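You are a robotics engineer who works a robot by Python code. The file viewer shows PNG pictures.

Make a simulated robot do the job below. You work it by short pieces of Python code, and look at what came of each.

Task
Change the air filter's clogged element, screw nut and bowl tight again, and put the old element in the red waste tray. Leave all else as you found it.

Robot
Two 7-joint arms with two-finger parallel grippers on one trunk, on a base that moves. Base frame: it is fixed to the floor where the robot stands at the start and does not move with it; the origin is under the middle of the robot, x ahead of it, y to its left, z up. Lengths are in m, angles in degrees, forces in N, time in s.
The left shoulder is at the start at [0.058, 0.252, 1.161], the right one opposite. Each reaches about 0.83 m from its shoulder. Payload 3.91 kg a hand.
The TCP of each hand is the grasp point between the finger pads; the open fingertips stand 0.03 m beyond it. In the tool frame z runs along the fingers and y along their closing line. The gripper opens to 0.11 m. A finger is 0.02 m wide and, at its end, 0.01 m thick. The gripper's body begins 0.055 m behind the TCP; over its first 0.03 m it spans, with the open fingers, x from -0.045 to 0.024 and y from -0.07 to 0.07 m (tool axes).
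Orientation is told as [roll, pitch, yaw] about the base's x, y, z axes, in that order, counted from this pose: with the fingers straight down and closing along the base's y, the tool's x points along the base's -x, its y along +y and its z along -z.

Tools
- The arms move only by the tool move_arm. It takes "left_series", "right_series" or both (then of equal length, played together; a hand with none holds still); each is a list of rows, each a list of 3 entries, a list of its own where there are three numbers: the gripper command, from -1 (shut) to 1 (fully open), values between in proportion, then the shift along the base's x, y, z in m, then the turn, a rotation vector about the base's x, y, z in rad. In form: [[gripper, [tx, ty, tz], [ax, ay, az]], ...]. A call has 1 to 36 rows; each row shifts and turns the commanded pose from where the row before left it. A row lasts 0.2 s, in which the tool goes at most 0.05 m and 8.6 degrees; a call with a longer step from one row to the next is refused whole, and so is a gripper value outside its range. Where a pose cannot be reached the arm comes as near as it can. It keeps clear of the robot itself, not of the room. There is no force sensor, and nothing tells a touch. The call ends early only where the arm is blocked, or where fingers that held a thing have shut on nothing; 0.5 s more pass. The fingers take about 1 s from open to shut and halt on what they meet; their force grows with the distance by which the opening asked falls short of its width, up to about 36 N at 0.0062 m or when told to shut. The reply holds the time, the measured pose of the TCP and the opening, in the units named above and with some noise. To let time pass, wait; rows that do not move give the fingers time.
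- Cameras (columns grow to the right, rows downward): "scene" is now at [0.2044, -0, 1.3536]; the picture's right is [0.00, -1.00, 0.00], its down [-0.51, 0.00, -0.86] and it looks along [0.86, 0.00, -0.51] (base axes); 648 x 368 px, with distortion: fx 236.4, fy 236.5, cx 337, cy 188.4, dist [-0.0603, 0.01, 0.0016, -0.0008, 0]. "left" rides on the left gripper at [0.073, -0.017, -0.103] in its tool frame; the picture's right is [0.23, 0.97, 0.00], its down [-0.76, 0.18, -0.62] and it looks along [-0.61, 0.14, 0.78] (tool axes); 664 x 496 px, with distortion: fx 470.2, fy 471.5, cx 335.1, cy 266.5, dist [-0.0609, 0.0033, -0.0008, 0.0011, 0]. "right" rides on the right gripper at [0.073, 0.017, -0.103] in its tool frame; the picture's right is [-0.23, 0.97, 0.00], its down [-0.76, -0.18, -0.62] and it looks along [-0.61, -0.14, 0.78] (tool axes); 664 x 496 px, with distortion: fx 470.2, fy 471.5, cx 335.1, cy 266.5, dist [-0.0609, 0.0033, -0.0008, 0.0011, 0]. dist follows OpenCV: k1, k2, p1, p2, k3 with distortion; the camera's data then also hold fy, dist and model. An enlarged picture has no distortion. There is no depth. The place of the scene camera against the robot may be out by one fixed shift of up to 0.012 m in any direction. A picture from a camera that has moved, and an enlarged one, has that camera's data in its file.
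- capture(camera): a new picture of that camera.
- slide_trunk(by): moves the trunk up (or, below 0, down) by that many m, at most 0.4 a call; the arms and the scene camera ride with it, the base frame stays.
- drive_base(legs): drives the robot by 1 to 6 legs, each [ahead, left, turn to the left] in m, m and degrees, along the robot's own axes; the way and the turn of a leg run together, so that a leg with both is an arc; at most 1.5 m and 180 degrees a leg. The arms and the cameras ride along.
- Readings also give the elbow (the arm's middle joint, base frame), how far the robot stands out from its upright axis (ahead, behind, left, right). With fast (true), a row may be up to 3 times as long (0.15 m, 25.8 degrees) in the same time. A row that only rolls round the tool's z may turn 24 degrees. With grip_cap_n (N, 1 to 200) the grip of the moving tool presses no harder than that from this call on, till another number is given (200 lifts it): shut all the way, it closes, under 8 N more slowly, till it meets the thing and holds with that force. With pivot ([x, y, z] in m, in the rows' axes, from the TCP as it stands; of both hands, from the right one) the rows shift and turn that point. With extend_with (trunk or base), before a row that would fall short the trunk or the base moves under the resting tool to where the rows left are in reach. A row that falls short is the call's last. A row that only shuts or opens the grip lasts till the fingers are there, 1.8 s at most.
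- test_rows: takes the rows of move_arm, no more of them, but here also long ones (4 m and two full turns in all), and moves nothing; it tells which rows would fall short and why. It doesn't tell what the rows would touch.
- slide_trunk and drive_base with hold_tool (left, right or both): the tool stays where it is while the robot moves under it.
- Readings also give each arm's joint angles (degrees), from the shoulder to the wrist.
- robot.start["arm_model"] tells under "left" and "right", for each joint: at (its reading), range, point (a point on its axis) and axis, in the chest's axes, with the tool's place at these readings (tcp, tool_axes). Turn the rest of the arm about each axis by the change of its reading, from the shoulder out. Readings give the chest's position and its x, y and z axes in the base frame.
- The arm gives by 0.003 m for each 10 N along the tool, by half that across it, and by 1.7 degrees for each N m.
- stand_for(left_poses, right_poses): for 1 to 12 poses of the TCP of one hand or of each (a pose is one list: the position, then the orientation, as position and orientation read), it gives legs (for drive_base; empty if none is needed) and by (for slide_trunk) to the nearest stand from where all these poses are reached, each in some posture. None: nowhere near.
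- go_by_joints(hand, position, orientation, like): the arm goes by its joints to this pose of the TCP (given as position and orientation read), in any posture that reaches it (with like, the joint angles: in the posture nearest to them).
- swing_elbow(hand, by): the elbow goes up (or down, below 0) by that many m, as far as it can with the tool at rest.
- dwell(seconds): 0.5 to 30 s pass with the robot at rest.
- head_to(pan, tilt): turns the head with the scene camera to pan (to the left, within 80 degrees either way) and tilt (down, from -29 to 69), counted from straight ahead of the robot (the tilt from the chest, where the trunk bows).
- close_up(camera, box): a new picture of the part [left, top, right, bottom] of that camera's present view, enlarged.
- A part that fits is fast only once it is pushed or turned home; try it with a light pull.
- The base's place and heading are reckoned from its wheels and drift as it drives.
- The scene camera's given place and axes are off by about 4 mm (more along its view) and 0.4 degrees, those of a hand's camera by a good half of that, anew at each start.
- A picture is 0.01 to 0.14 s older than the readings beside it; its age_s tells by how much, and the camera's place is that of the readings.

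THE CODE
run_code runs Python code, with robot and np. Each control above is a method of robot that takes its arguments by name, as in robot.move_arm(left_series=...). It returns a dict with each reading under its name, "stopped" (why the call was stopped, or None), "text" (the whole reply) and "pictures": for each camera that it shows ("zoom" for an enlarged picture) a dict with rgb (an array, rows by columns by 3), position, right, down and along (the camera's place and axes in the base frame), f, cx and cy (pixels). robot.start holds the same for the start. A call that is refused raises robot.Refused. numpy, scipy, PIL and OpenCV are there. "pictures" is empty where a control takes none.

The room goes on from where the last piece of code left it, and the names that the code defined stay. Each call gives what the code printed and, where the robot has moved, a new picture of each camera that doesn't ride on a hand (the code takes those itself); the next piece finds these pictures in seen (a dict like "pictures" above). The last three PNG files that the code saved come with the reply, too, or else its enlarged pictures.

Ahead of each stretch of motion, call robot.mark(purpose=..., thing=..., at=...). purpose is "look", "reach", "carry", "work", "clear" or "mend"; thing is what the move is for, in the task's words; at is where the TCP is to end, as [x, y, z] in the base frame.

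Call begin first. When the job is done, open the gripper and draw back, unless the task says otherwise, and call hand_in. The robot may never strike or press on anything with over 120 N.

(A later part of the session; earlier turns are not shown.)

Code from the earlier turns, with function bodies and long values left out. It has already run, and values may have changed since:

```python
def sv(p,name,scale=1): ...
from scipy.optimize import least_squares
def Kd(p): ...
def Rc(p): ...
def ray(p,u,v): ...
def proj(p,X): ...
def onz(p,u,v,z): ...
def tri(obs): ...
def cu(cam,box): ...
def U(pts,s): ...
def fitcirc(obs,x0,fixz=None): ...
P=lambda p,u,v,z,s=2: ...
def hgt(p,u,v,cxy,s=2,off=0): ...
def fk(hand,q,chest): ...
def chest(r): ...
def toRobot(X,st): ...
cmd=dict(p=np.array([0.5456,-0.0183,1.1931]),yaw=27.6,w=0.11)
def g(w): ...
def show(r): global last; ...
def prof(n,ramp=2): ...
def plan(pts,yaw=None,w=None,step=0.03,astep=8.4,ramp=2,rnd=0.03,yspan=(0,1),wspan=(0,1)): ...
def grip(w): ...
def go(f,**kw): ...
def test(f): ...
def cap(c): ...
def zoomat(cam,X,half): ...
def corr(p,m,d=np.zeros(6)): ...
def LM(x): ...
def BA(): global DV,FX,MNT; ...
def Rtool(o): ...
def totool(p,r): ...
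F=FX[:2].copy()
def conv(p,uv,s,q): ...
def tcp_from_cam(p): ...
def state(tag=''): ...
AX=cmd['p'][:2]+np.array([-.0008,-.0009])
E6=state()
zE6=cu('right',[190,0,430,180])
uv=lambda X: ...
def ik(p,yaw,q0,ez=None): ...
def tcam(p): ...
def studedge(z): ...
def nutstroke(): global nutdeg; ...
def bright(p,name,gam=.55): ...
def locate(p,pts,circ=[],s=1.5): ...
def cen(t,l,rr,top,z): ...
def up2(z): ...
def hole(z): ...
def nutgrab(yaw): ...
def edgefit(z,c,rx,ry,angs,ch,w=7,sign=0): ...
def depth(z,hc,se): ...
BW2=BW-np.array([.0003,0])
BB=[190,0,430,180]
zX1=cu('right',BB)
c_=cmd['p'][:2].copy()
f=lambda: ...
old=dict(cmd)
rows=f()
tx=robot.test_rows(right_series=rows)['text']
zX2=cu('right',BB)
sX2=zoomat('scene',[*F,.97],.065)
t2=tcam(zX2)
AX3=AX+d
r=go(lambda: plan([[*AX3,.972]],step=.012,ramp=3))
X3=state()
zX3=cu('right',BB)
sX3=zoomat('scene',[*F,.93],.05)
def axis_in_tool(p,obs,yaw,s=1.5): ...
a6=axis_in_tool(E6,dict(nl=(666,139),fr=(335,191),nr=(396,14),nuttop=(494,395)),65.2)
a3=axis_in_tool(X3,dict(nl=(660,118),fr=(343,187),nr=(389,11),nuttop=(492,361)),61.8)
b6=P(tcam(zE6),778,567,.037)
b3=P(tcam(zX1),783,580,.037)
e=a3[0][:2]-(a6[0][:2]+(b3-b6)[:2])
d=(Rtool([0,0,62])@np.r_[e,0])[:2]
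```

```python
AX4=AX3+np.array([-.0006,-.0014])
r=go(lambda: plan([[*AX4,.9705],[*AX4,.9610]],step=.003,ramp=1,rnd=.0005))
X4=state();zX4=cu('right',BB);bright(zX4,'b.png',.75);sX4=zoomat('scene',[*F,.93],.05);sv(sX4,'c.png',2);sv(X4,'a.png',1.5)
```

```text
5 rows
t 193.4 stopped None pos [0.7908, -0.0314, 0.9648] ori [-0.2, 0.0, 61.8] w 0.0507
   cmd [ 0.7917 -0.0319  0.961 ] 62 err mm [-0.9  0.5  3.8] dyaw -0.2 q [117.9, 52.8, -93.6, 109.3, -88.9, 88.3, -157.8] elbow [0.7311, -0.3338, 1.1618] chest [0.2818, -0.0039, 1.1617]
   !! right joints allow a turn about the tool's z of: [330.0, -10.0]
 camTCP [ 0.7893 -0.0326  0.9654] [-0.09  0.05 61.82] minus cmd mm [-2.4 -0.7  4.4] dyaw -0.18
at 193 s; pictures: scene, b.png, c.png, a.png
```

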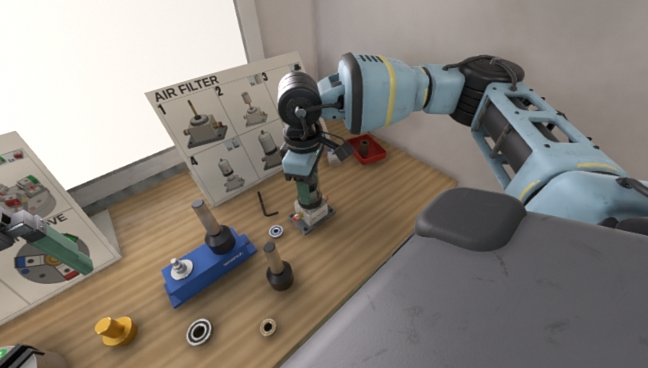

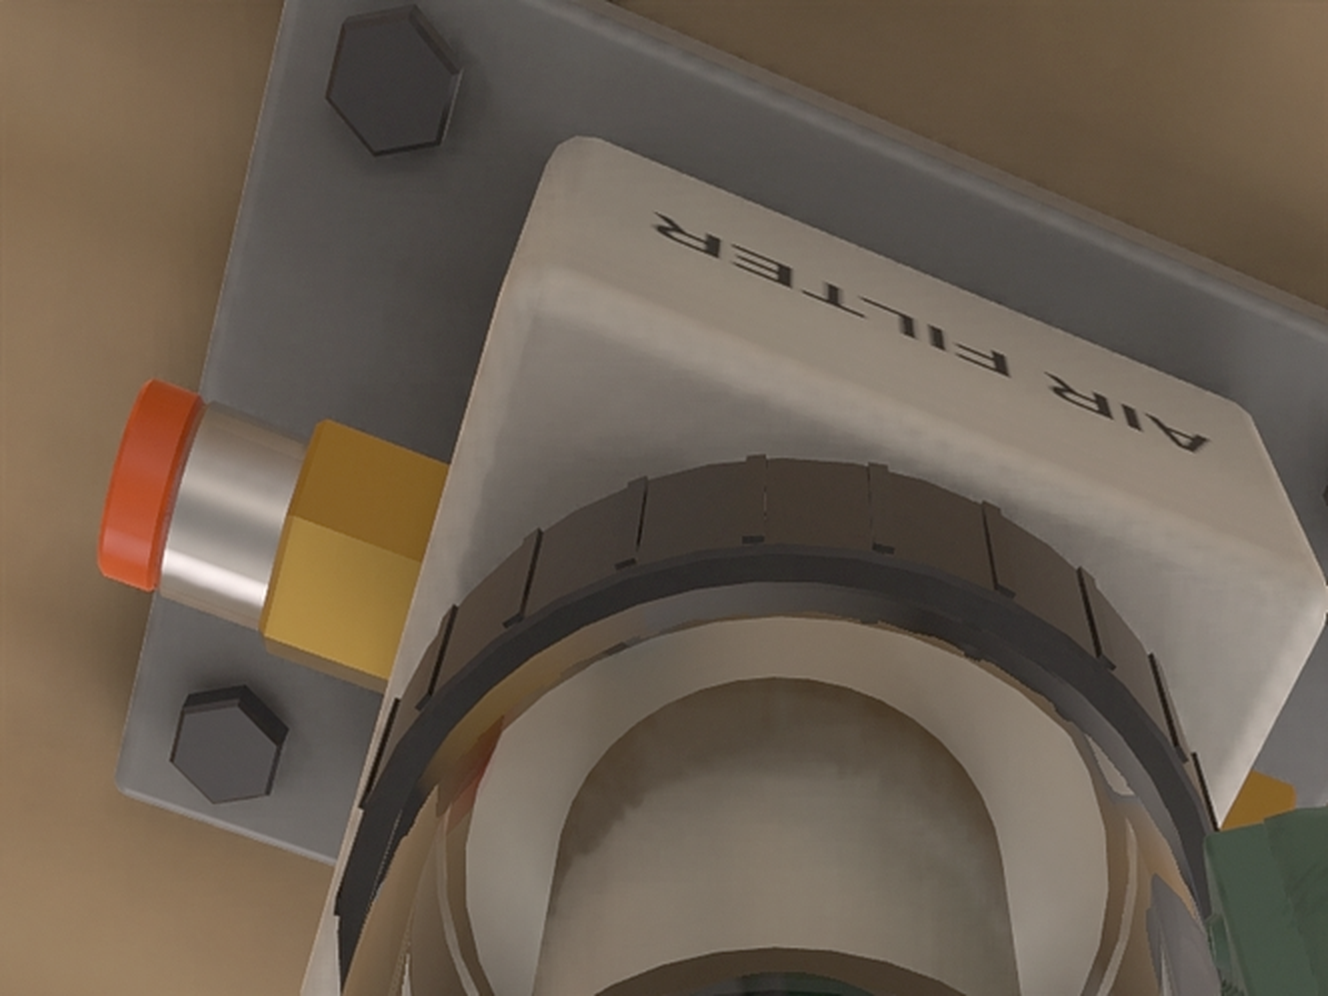

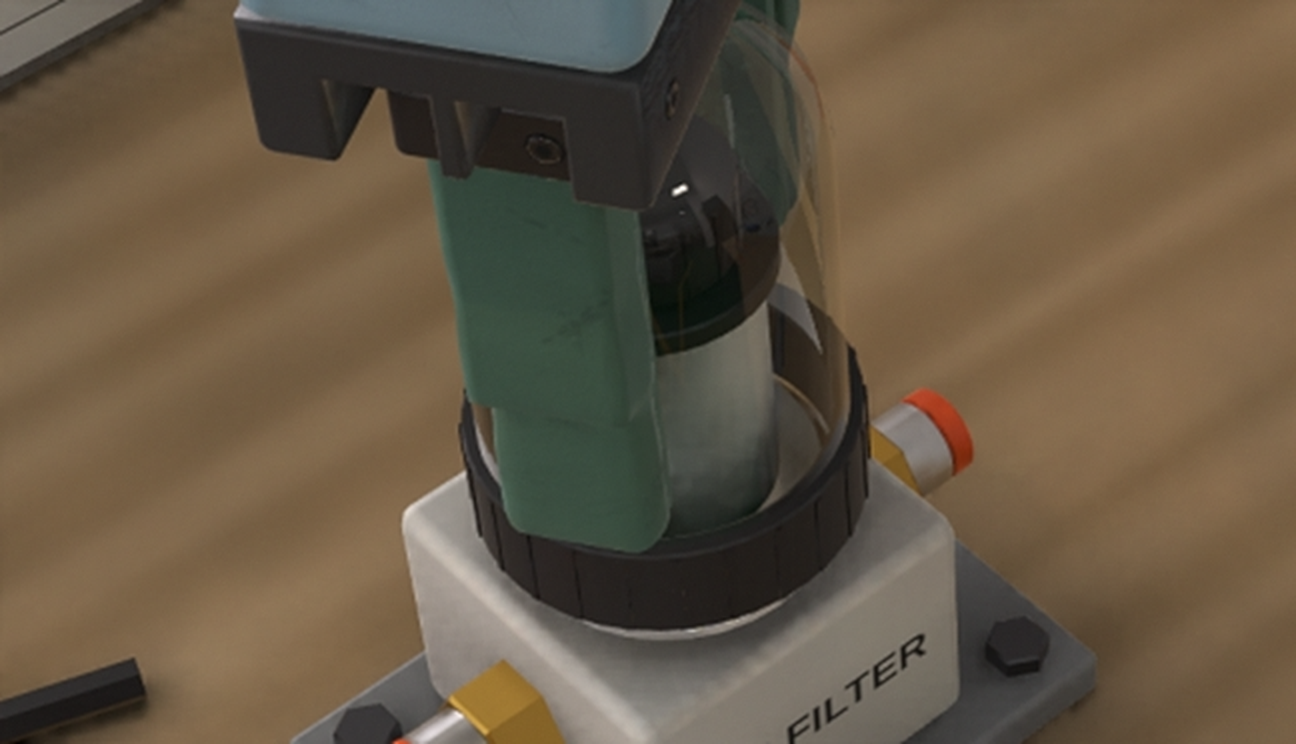

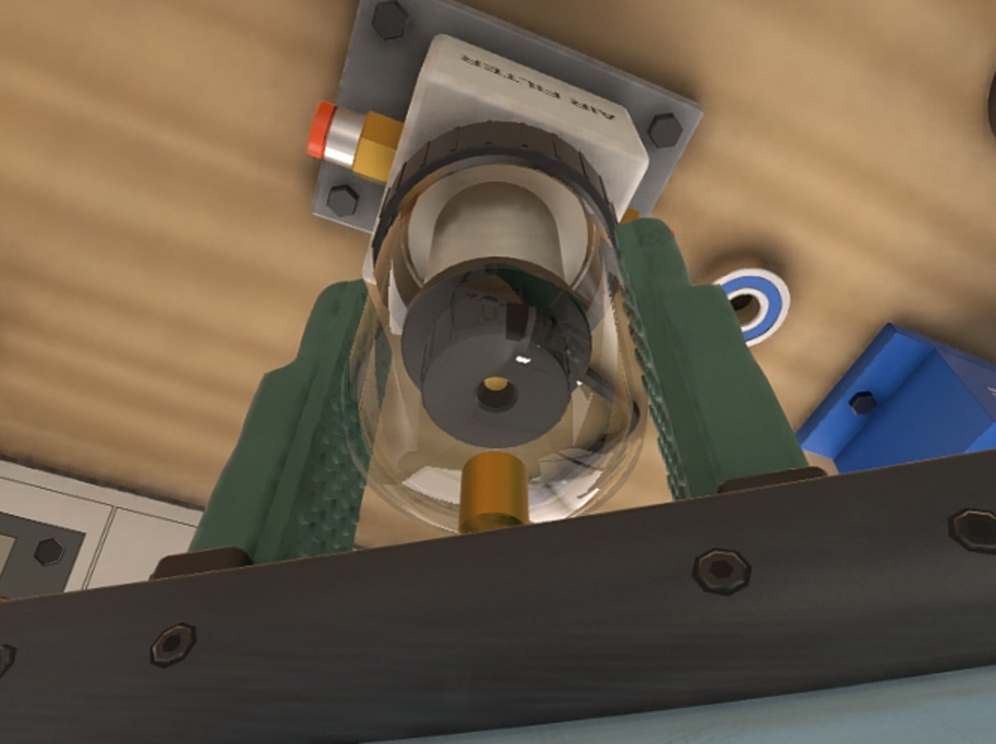

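```python
AX5=AX+np.array([0,-.0005])
robot.mark(purpose='work',thing="bowl (screw on)",at=[float(AX[0]),float(AX[1]),.957])
r=go(lambda: plan([[*AX5,.9608]],yaw=-258,ramp=4,astep=13))
Y1=state();zY1=cu('right',BB);bright(zY1,'b.png',.75);sv(Y1,'a.png',1.5)
```

```text
29 rows
t 199.5 stopped None pos [0.7901, -0.0319, 0.9615] ori [-0.1, 0.0, 102.0] w 0.0507
   cmd [ 0.7916 -0.0309  0.9608] -258 err mm [-1.5 -1.   0.7] dyaw 0.0 q [118.9, 52.7, -96.1, 109.2, -88.6, 86.6, 161.8] elbow [0.7314, -0.3348, 1.1683] chest [0.2817, -0.0067, 1.1653]
   !! right joints allow a turn about the tool's z of: [10.0, -330.0]
 camTCP [ 0.7912 -0.0318  0.9641] [ -0.16   0.06 102.12] minus cmd mm [-0.4 -0.9  3.3] dyaw 0.12
at 199 s; pictures: scene, b.png, a.png
```

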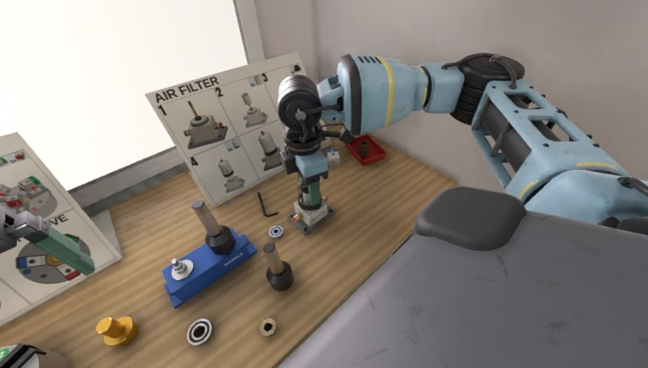

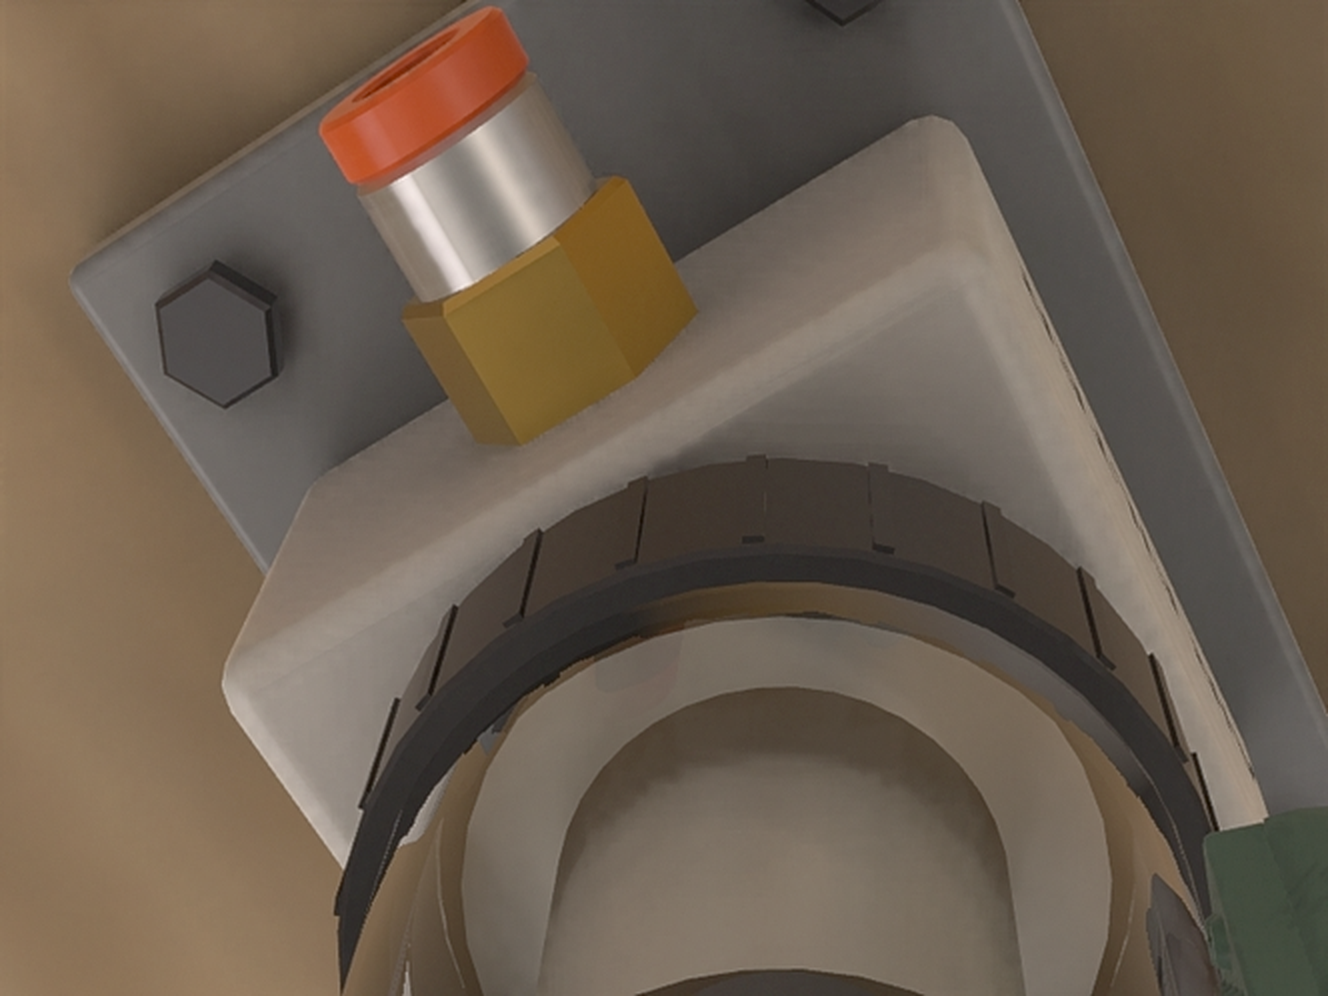

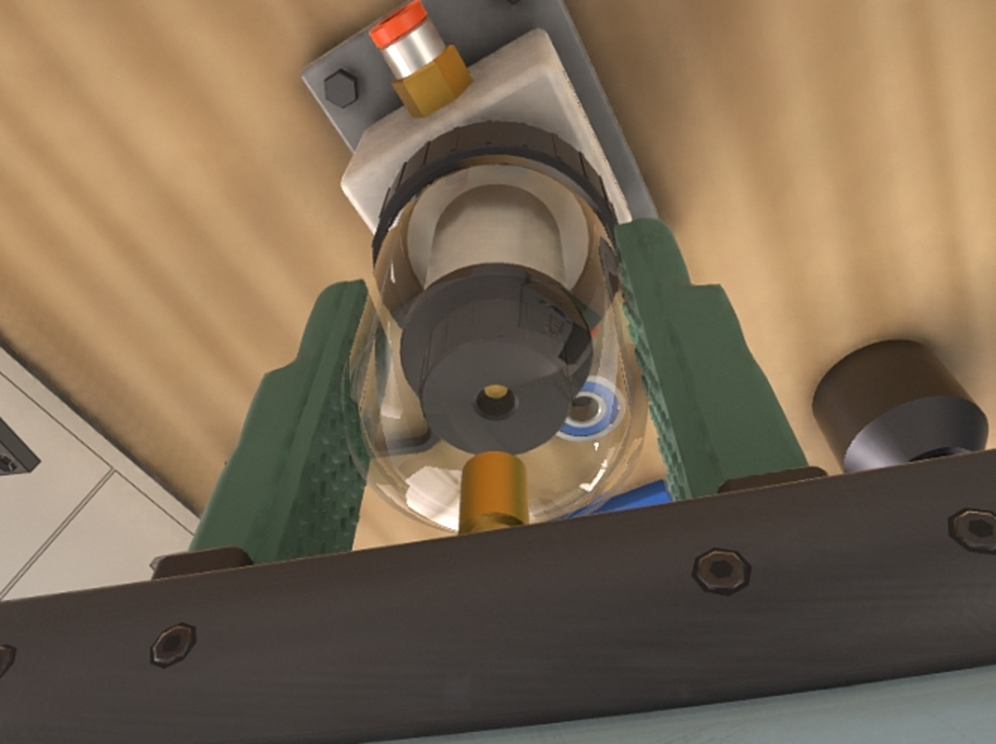

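```python
for z0 in (.9615,.9593):
    r=go(lambda: grip(.066)+plan([[*AX5,z0]],yaw=62,ramp=2,astep=22)+grip(0))
    assert r['stopped'] is None and .048<r['right_grip_width']<.054
    a=cu('right',BB)
    r=go(lambda: plan([[*AX5,z0-.0025]],yaw=-258,ramp=3,astep=14))
    Y2=state();b=cu('right',BB);bright(a,'a.png',.75);bright(b,'b.png',.75);sv(Y2,'c.png',1.5)
    if r['stopped']: break
```

```text
19 rows
t 204.7 stopped None pos [0.7909, -0.0317, 0.96] ori [0.1, -0.2, 62.0] w 0.0513
   cmd [ 0.7916 -0.0309  0.9615] 62 err mm [-0.7 -0.8 -1.5] dyaw 0.0 q [117.0, 52.9, -93.5, 109.4, -89.4, 87.6, -158.0] elbow [0.7275, -0.3352, 1.1614] chest [0.2817, -0.0041, 1.1639]
   !! right joints allow a turn about the tool's z of: [330.0, -10.0]
26 rows
t 210.3 stopped None pos [0.7905, -0.0323, 0.9583] ori [0.0, -0.1, 101.6] w 0.0513
   cmd [ 0.7916 -0.0309  0.959 ] -258 err mm [-1.1 -1.4 -0.7] dyaw -0.4 q [117.3, 52.8, -95.3, 109.2, -89.4, 86.2, 162.3] elbow [0.7268, -0.3319, 1.1668] chest [0.2823, -0.0046, 1.1674]
   !! right joints allow a turn about the tool's z of: [10.0, -330.0]
 camTCP [ 0.7911 -0.0318  0.96  ] [  0.07  -0.2  101.63] minus cmd mm [-0.4 -0.9  1. ] dyaw -0.37
19 rows
t 215.4 stopped None pos [0.7903, -0.0325, 0.958] ori [0.2, -0.4, 62.1] w 0.0511
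   cmd [ 0.7916 -0.0309  0.9593] 62 err mm [-1.3 -1.6 -1.3] dyaw 0.1 q [116.1, 52.9, -93.5, 109.3, -90.0, 87.2, -158.1] elbow [0.7284, -0.3341, 1.1633] chest [0.282, -0.0054, 1.1674]
   !! right joints allow a turn about the tool's z of: [330.0, -10.0]
26 rows
t 221.0 stopped None pos [0.7907, -0.0331, 0.9566] ori [0.0, -0.3, 101.8] w 0.0511
   cmd [ 0.7916 -0.0309  0.9568] -258 err mm [-0.9 -2.2 -0.2] dyaw -0.2 q [116.9, 52.9, -94.4, 109.2, -89.6, 86.7, 162.1] elbow [0.7299, -0.3349, 1.1618] chest [0.2815, -0.0049, 1.1645]
   !! right joints allow a turn about the tool's z of: [10.0, -330.0]
 camTCP [ 0.79   -0.0327  0.9572] [  0.13  -0.25 101.76] minus cmd mm [-1.5 -1.8  0.4] dyaw -0.24
at 221 s; pictures: scene, a.png, b.png, c.png
```

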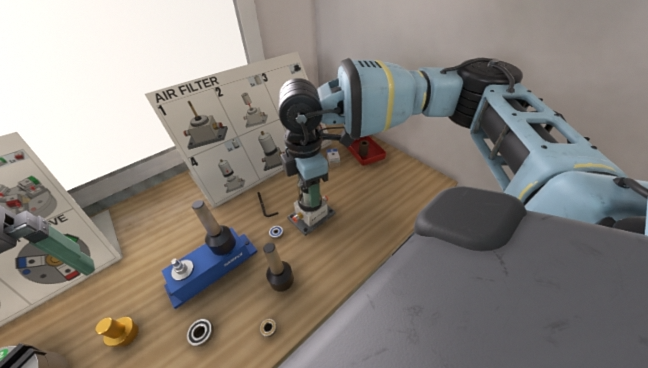

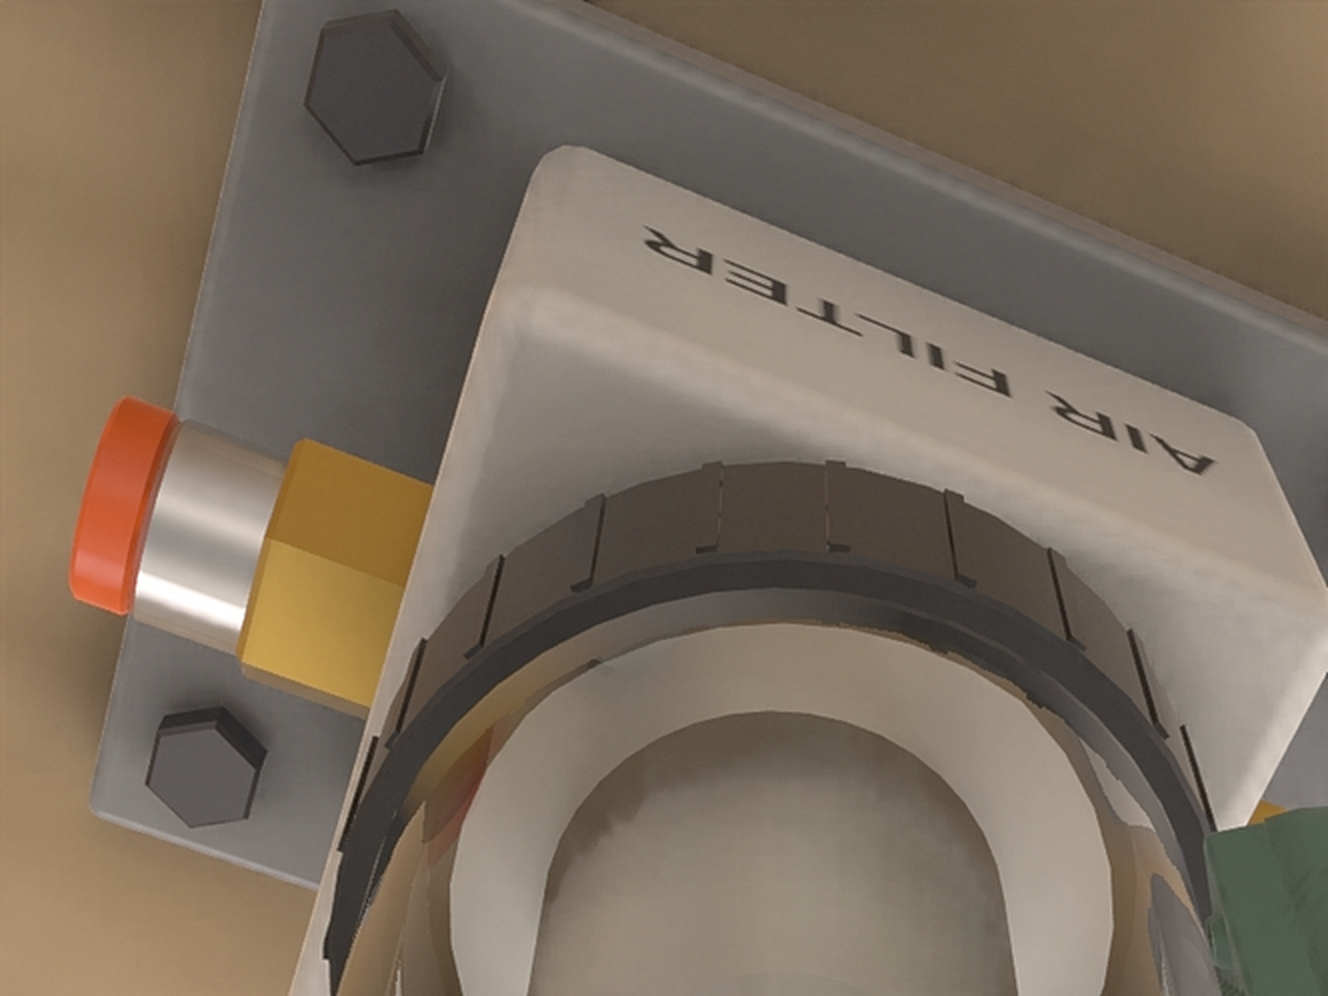

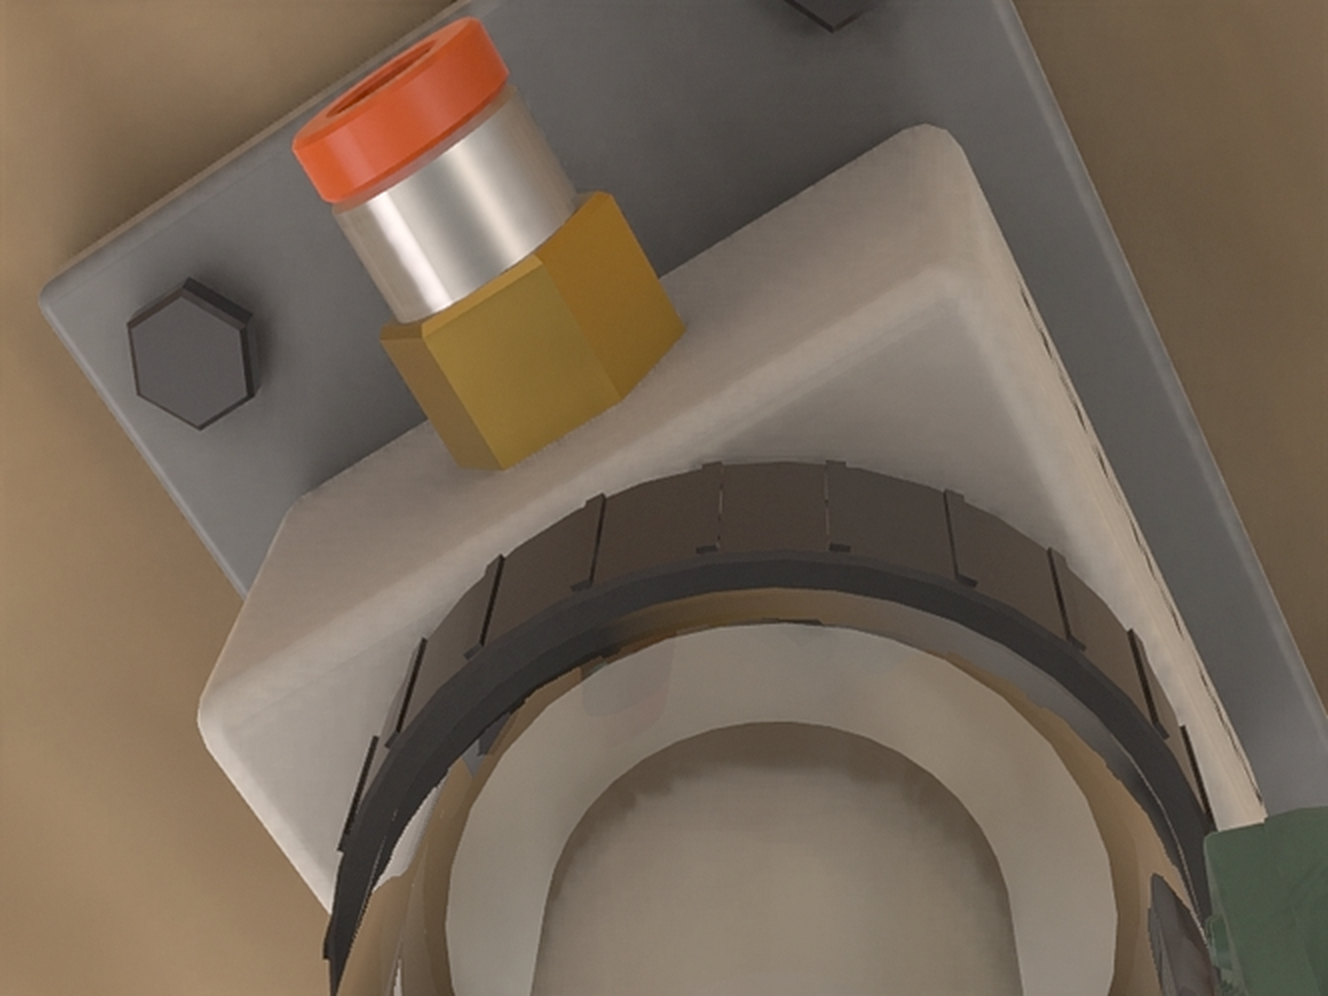

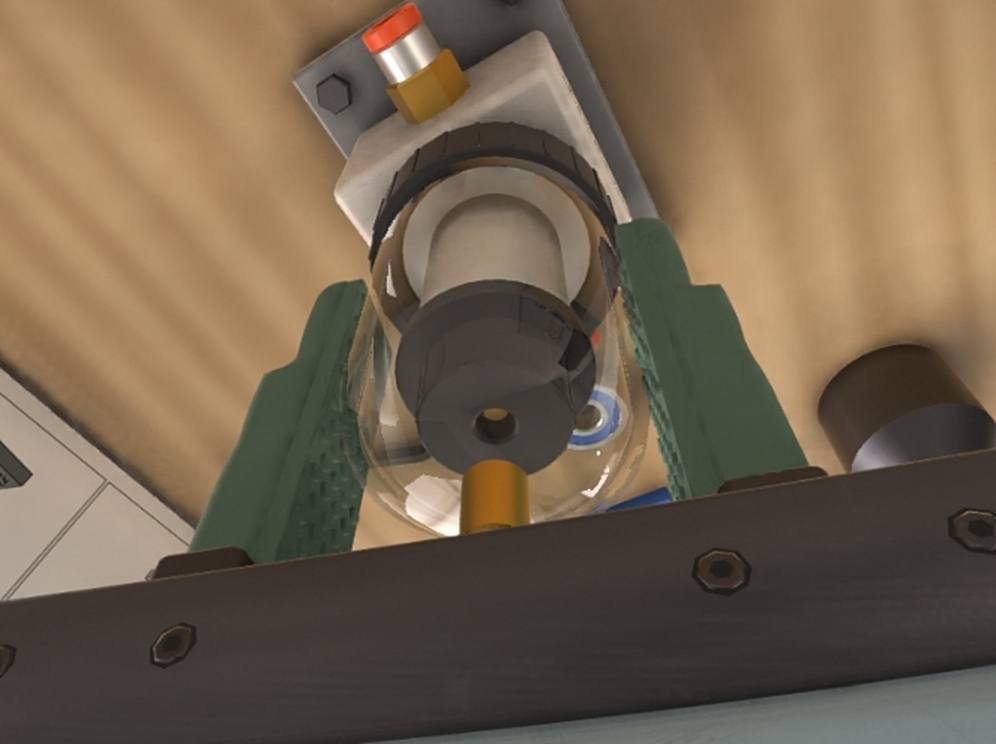

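```python
robot.mark(purpose='work',thing="bowl (tighten)",at=[float(AX[0]),float(AX[1]),.956])
r=go(lambda: grip(.066)+plan([[*AX,.958]],yaw=-40,ramp=2,astep=22)+grip(0))
assert r['stopped'] is None and .048<r['right_grip_width']<.054
Z0=state();zZ0=cu('right',BB)
r=go(lambda: plan([[*AX,.9568]],yaw=-165,ramp=4,astep=9))
Z1=state();zZ1=cu('right',BB);bright(zZ0,'a.png',.75);bright(zZ1,'b.png',.75);sv(Z1,'c.png',1.5)
```

```text
14 rows
t 225.2 stopped None pos [0.791, -0.0332, 0.9569] ori [0.3, -0.2, -40.2] w 0.0512
   cmd [ 0.7916 -0.0304  0.958 ] -40 err mm [-0.6 -2.8 -1.1] dyaw -0.2 q [117.3, 52.8, -94.6, 109.5, -89.9, 86.9, -55.7] elbow [0.7299, -0.3349, 1.1618] chest [0.2831, -0.0043, 1.1632]
   !! right joints allow a turn about the tool's z of: [220.0, -110.0]
 camTCP [ 0.7922 -0.032   0.9568] [  0.24  -0.25 -40.13] minus cmd mm [ 0.6 -1.6 -1.2] dyaw -0.13
18 rows
t 229.1 stopped None pos [0.7897, -0.0315, 0.9542] ori [0.2, -0.4, -163.3] w 0.0514
   cmd [ 0.7916 -0.0304  0.9568] -165 err mm [-1.9 -1.1 -2.6] dyaw 1.7 q [117.2, 52.6, -94.5, 109.2, -89.4, 87.2, 67.3] elbow [0.7272, -0.3346, 1.162] chest [0.2832, -0.0044, 1.163]
   !! right joints allow a turn about the tool's z of: [100.0, -240.0]
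 camTCP [ 0.791  -0.0318  0.956 ] [   0.01   -0.47 -163.38] minus cmd mm [-0.6 -1.4 -0.8] dyaw 1.62
at 229 s; pictures: scene, a.png, b.png, c.png
```

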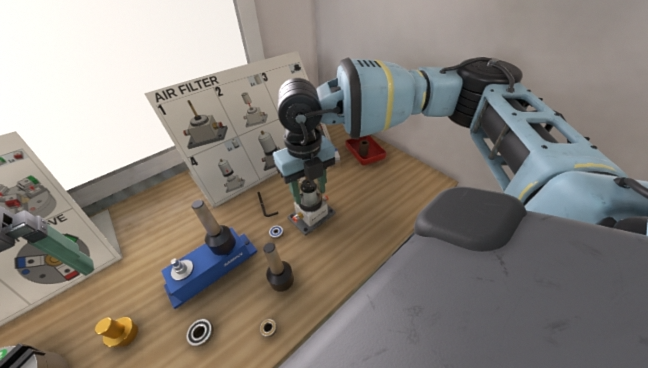

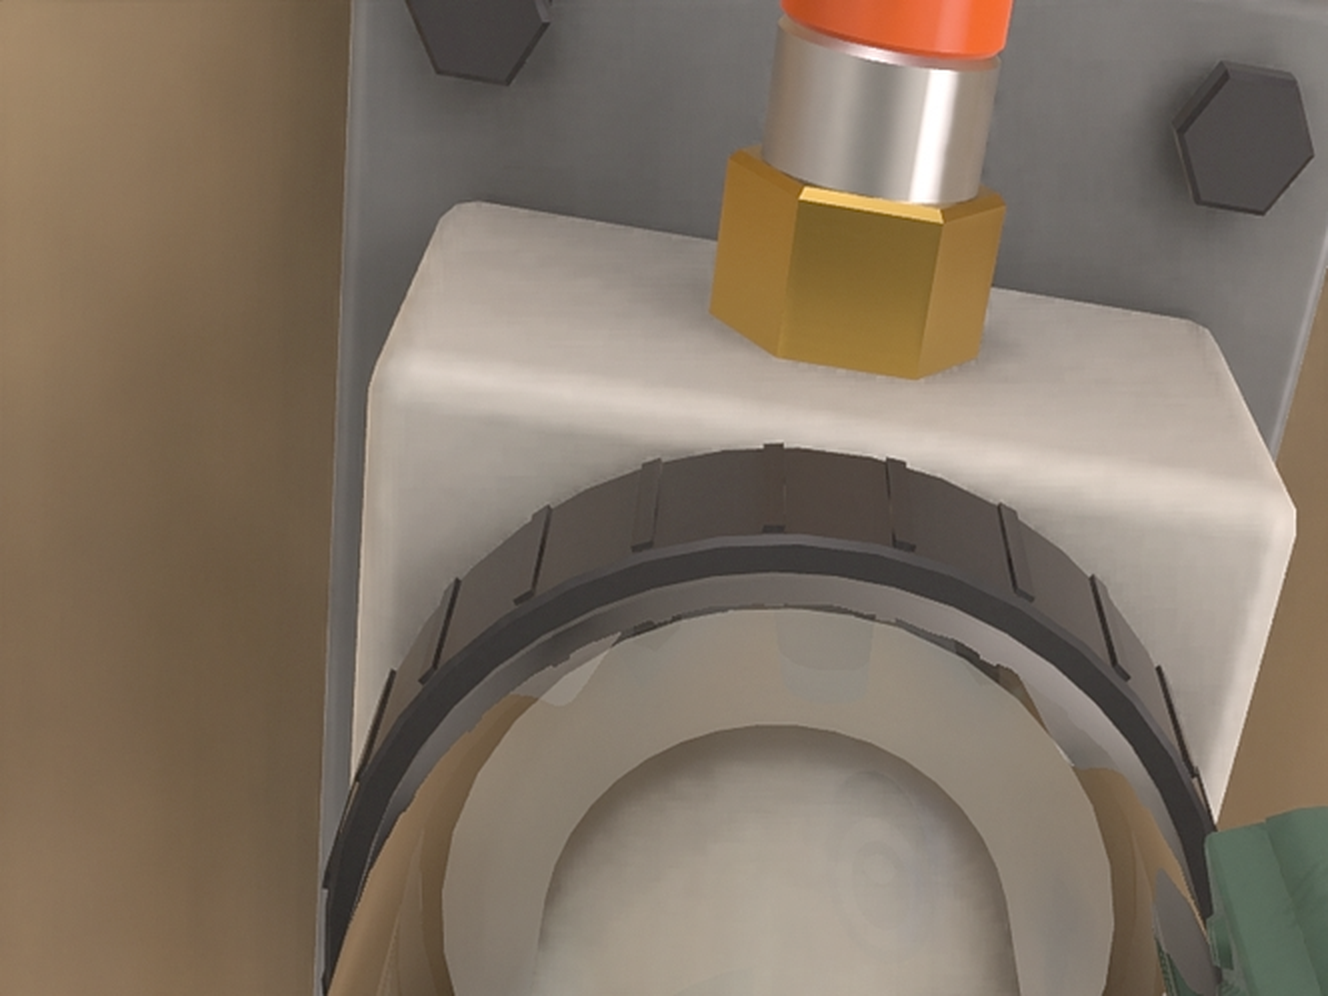

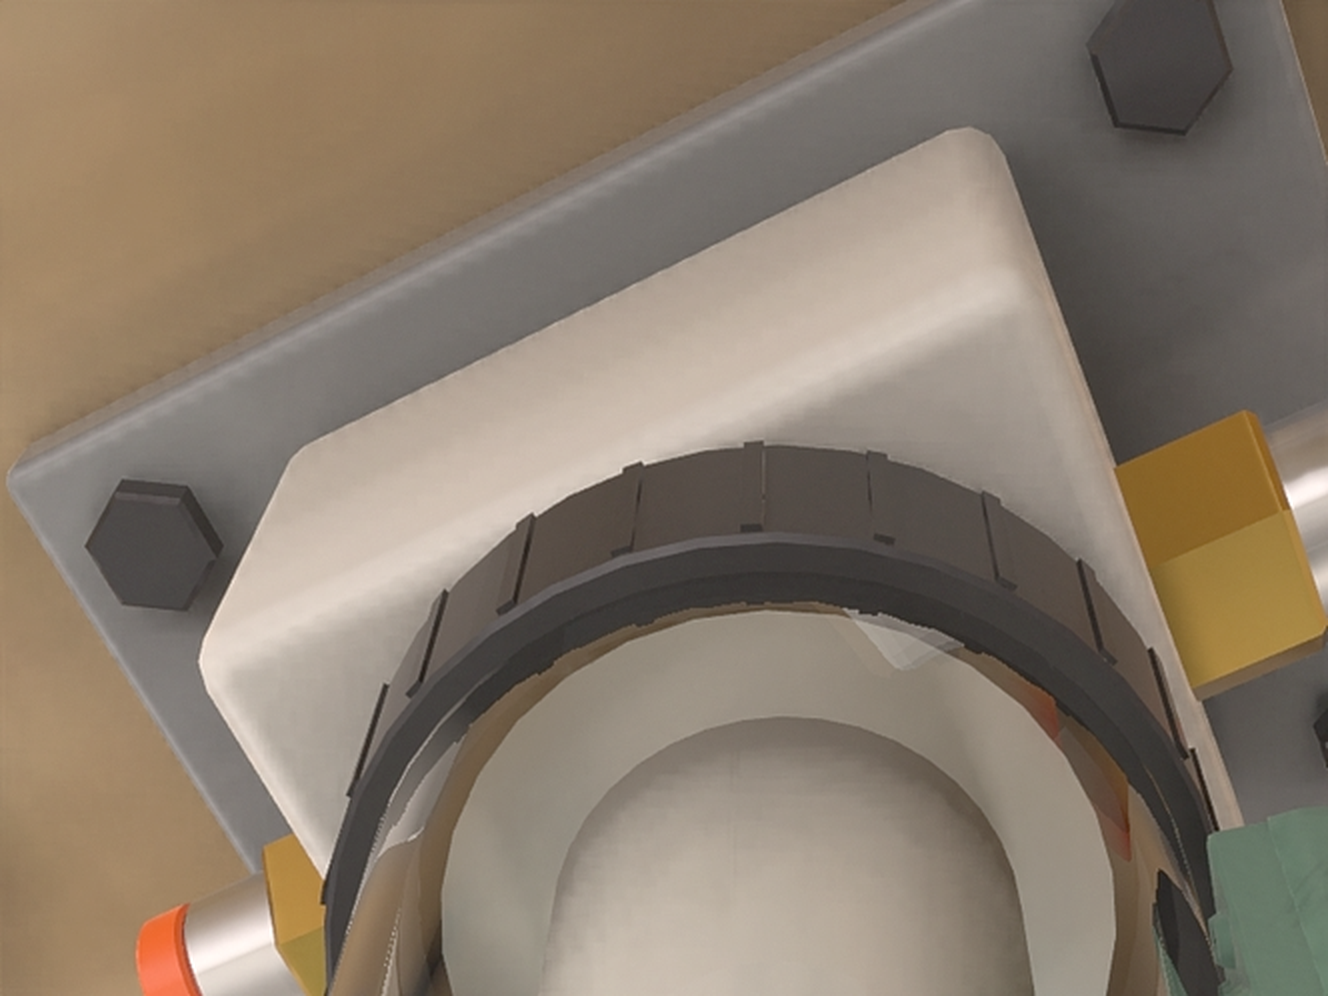

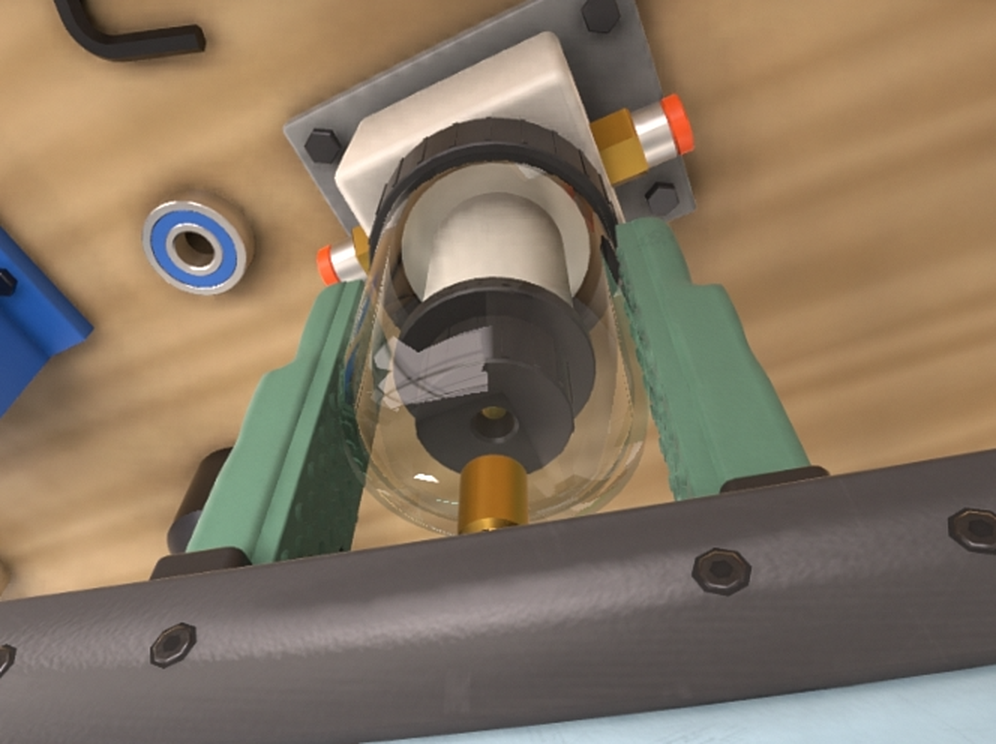

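```python
robot.mark(purpose='clear',thing="bowl",at=[.765,-.07,1.11])
r=go(lambda: grip(.068)+plan([[*AX,1.075],[.765,-.07,1.11]],w=.11,step=.025,ramp=3,rnd=.025,wspan=(0,.7)))
S9=cap('scene');sv(S9,'a.png',2);sv(zoomat('scene',[.87,-.12,.90],.13),'b.png',2);sv(zoomat('scene',[*F,.93],.065),'c.png',2)
```

```text
11 rows
t 231.9 stopped None pos [0.7647, -0.072, 1.1081] ori [0.1, -0.1, -165.3] w 0.11
   cmd [ 0.765 -0.07   1.11 ] -165 err mm [-0.3 -2.  -1.9] dyaw -0.3 q [131.7, 57.6, -85.5, 112.7, -74.0, 103.7, 70.3] elbow [0.7119, -0.3646, 1.216] chest [0.2812, -0.0044, 1.1653]
   !! right joints allow a turn about the tool's z of: [100.0, -240.0]
at 232 s; pictures: scene, a.png, b.png, c.png
```

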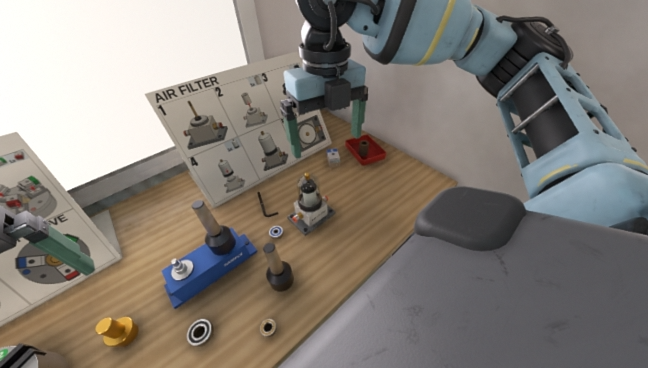

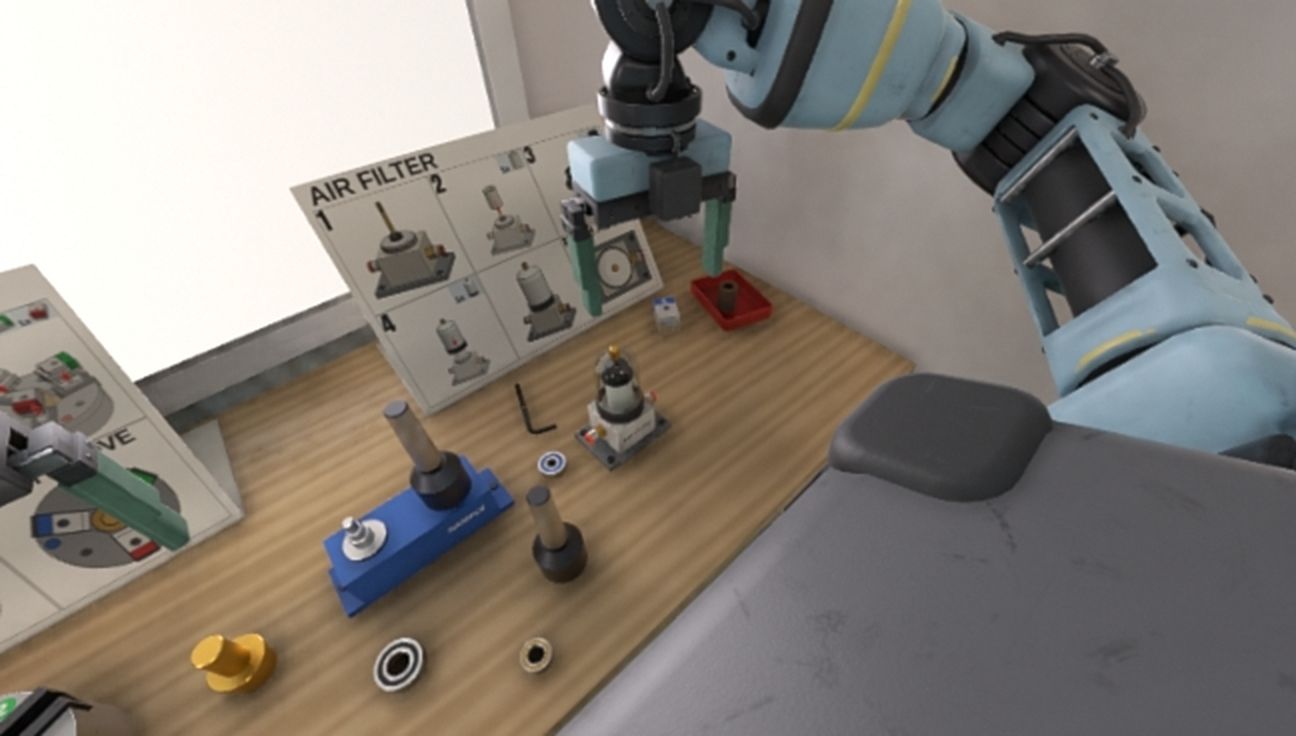

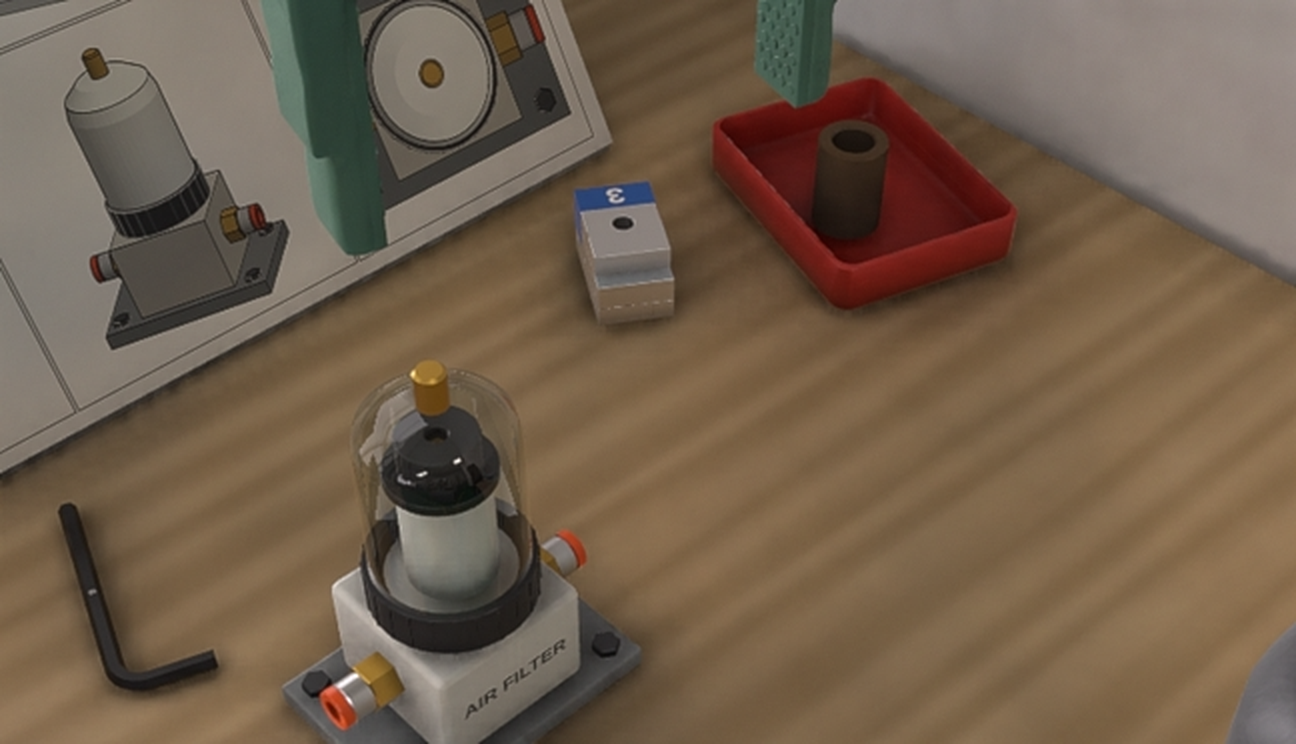

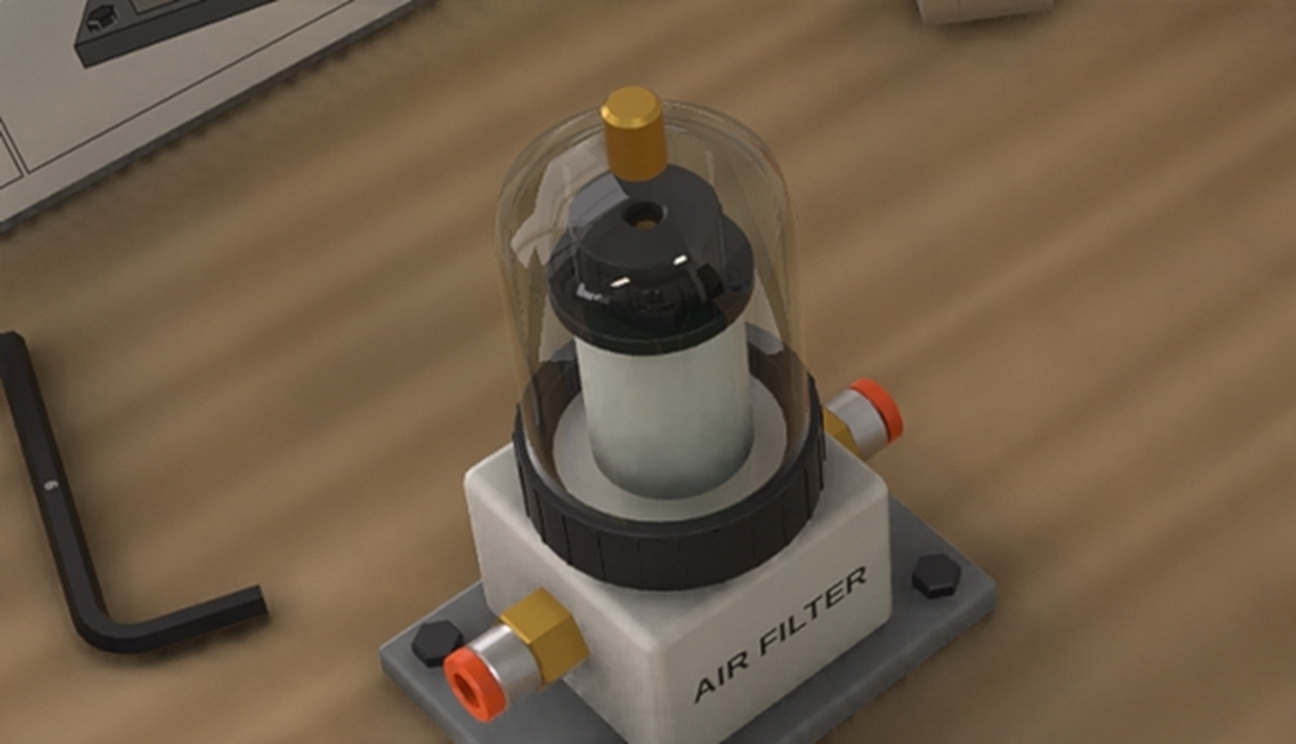

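Request:
hand_in()

```text
Handed in.
```

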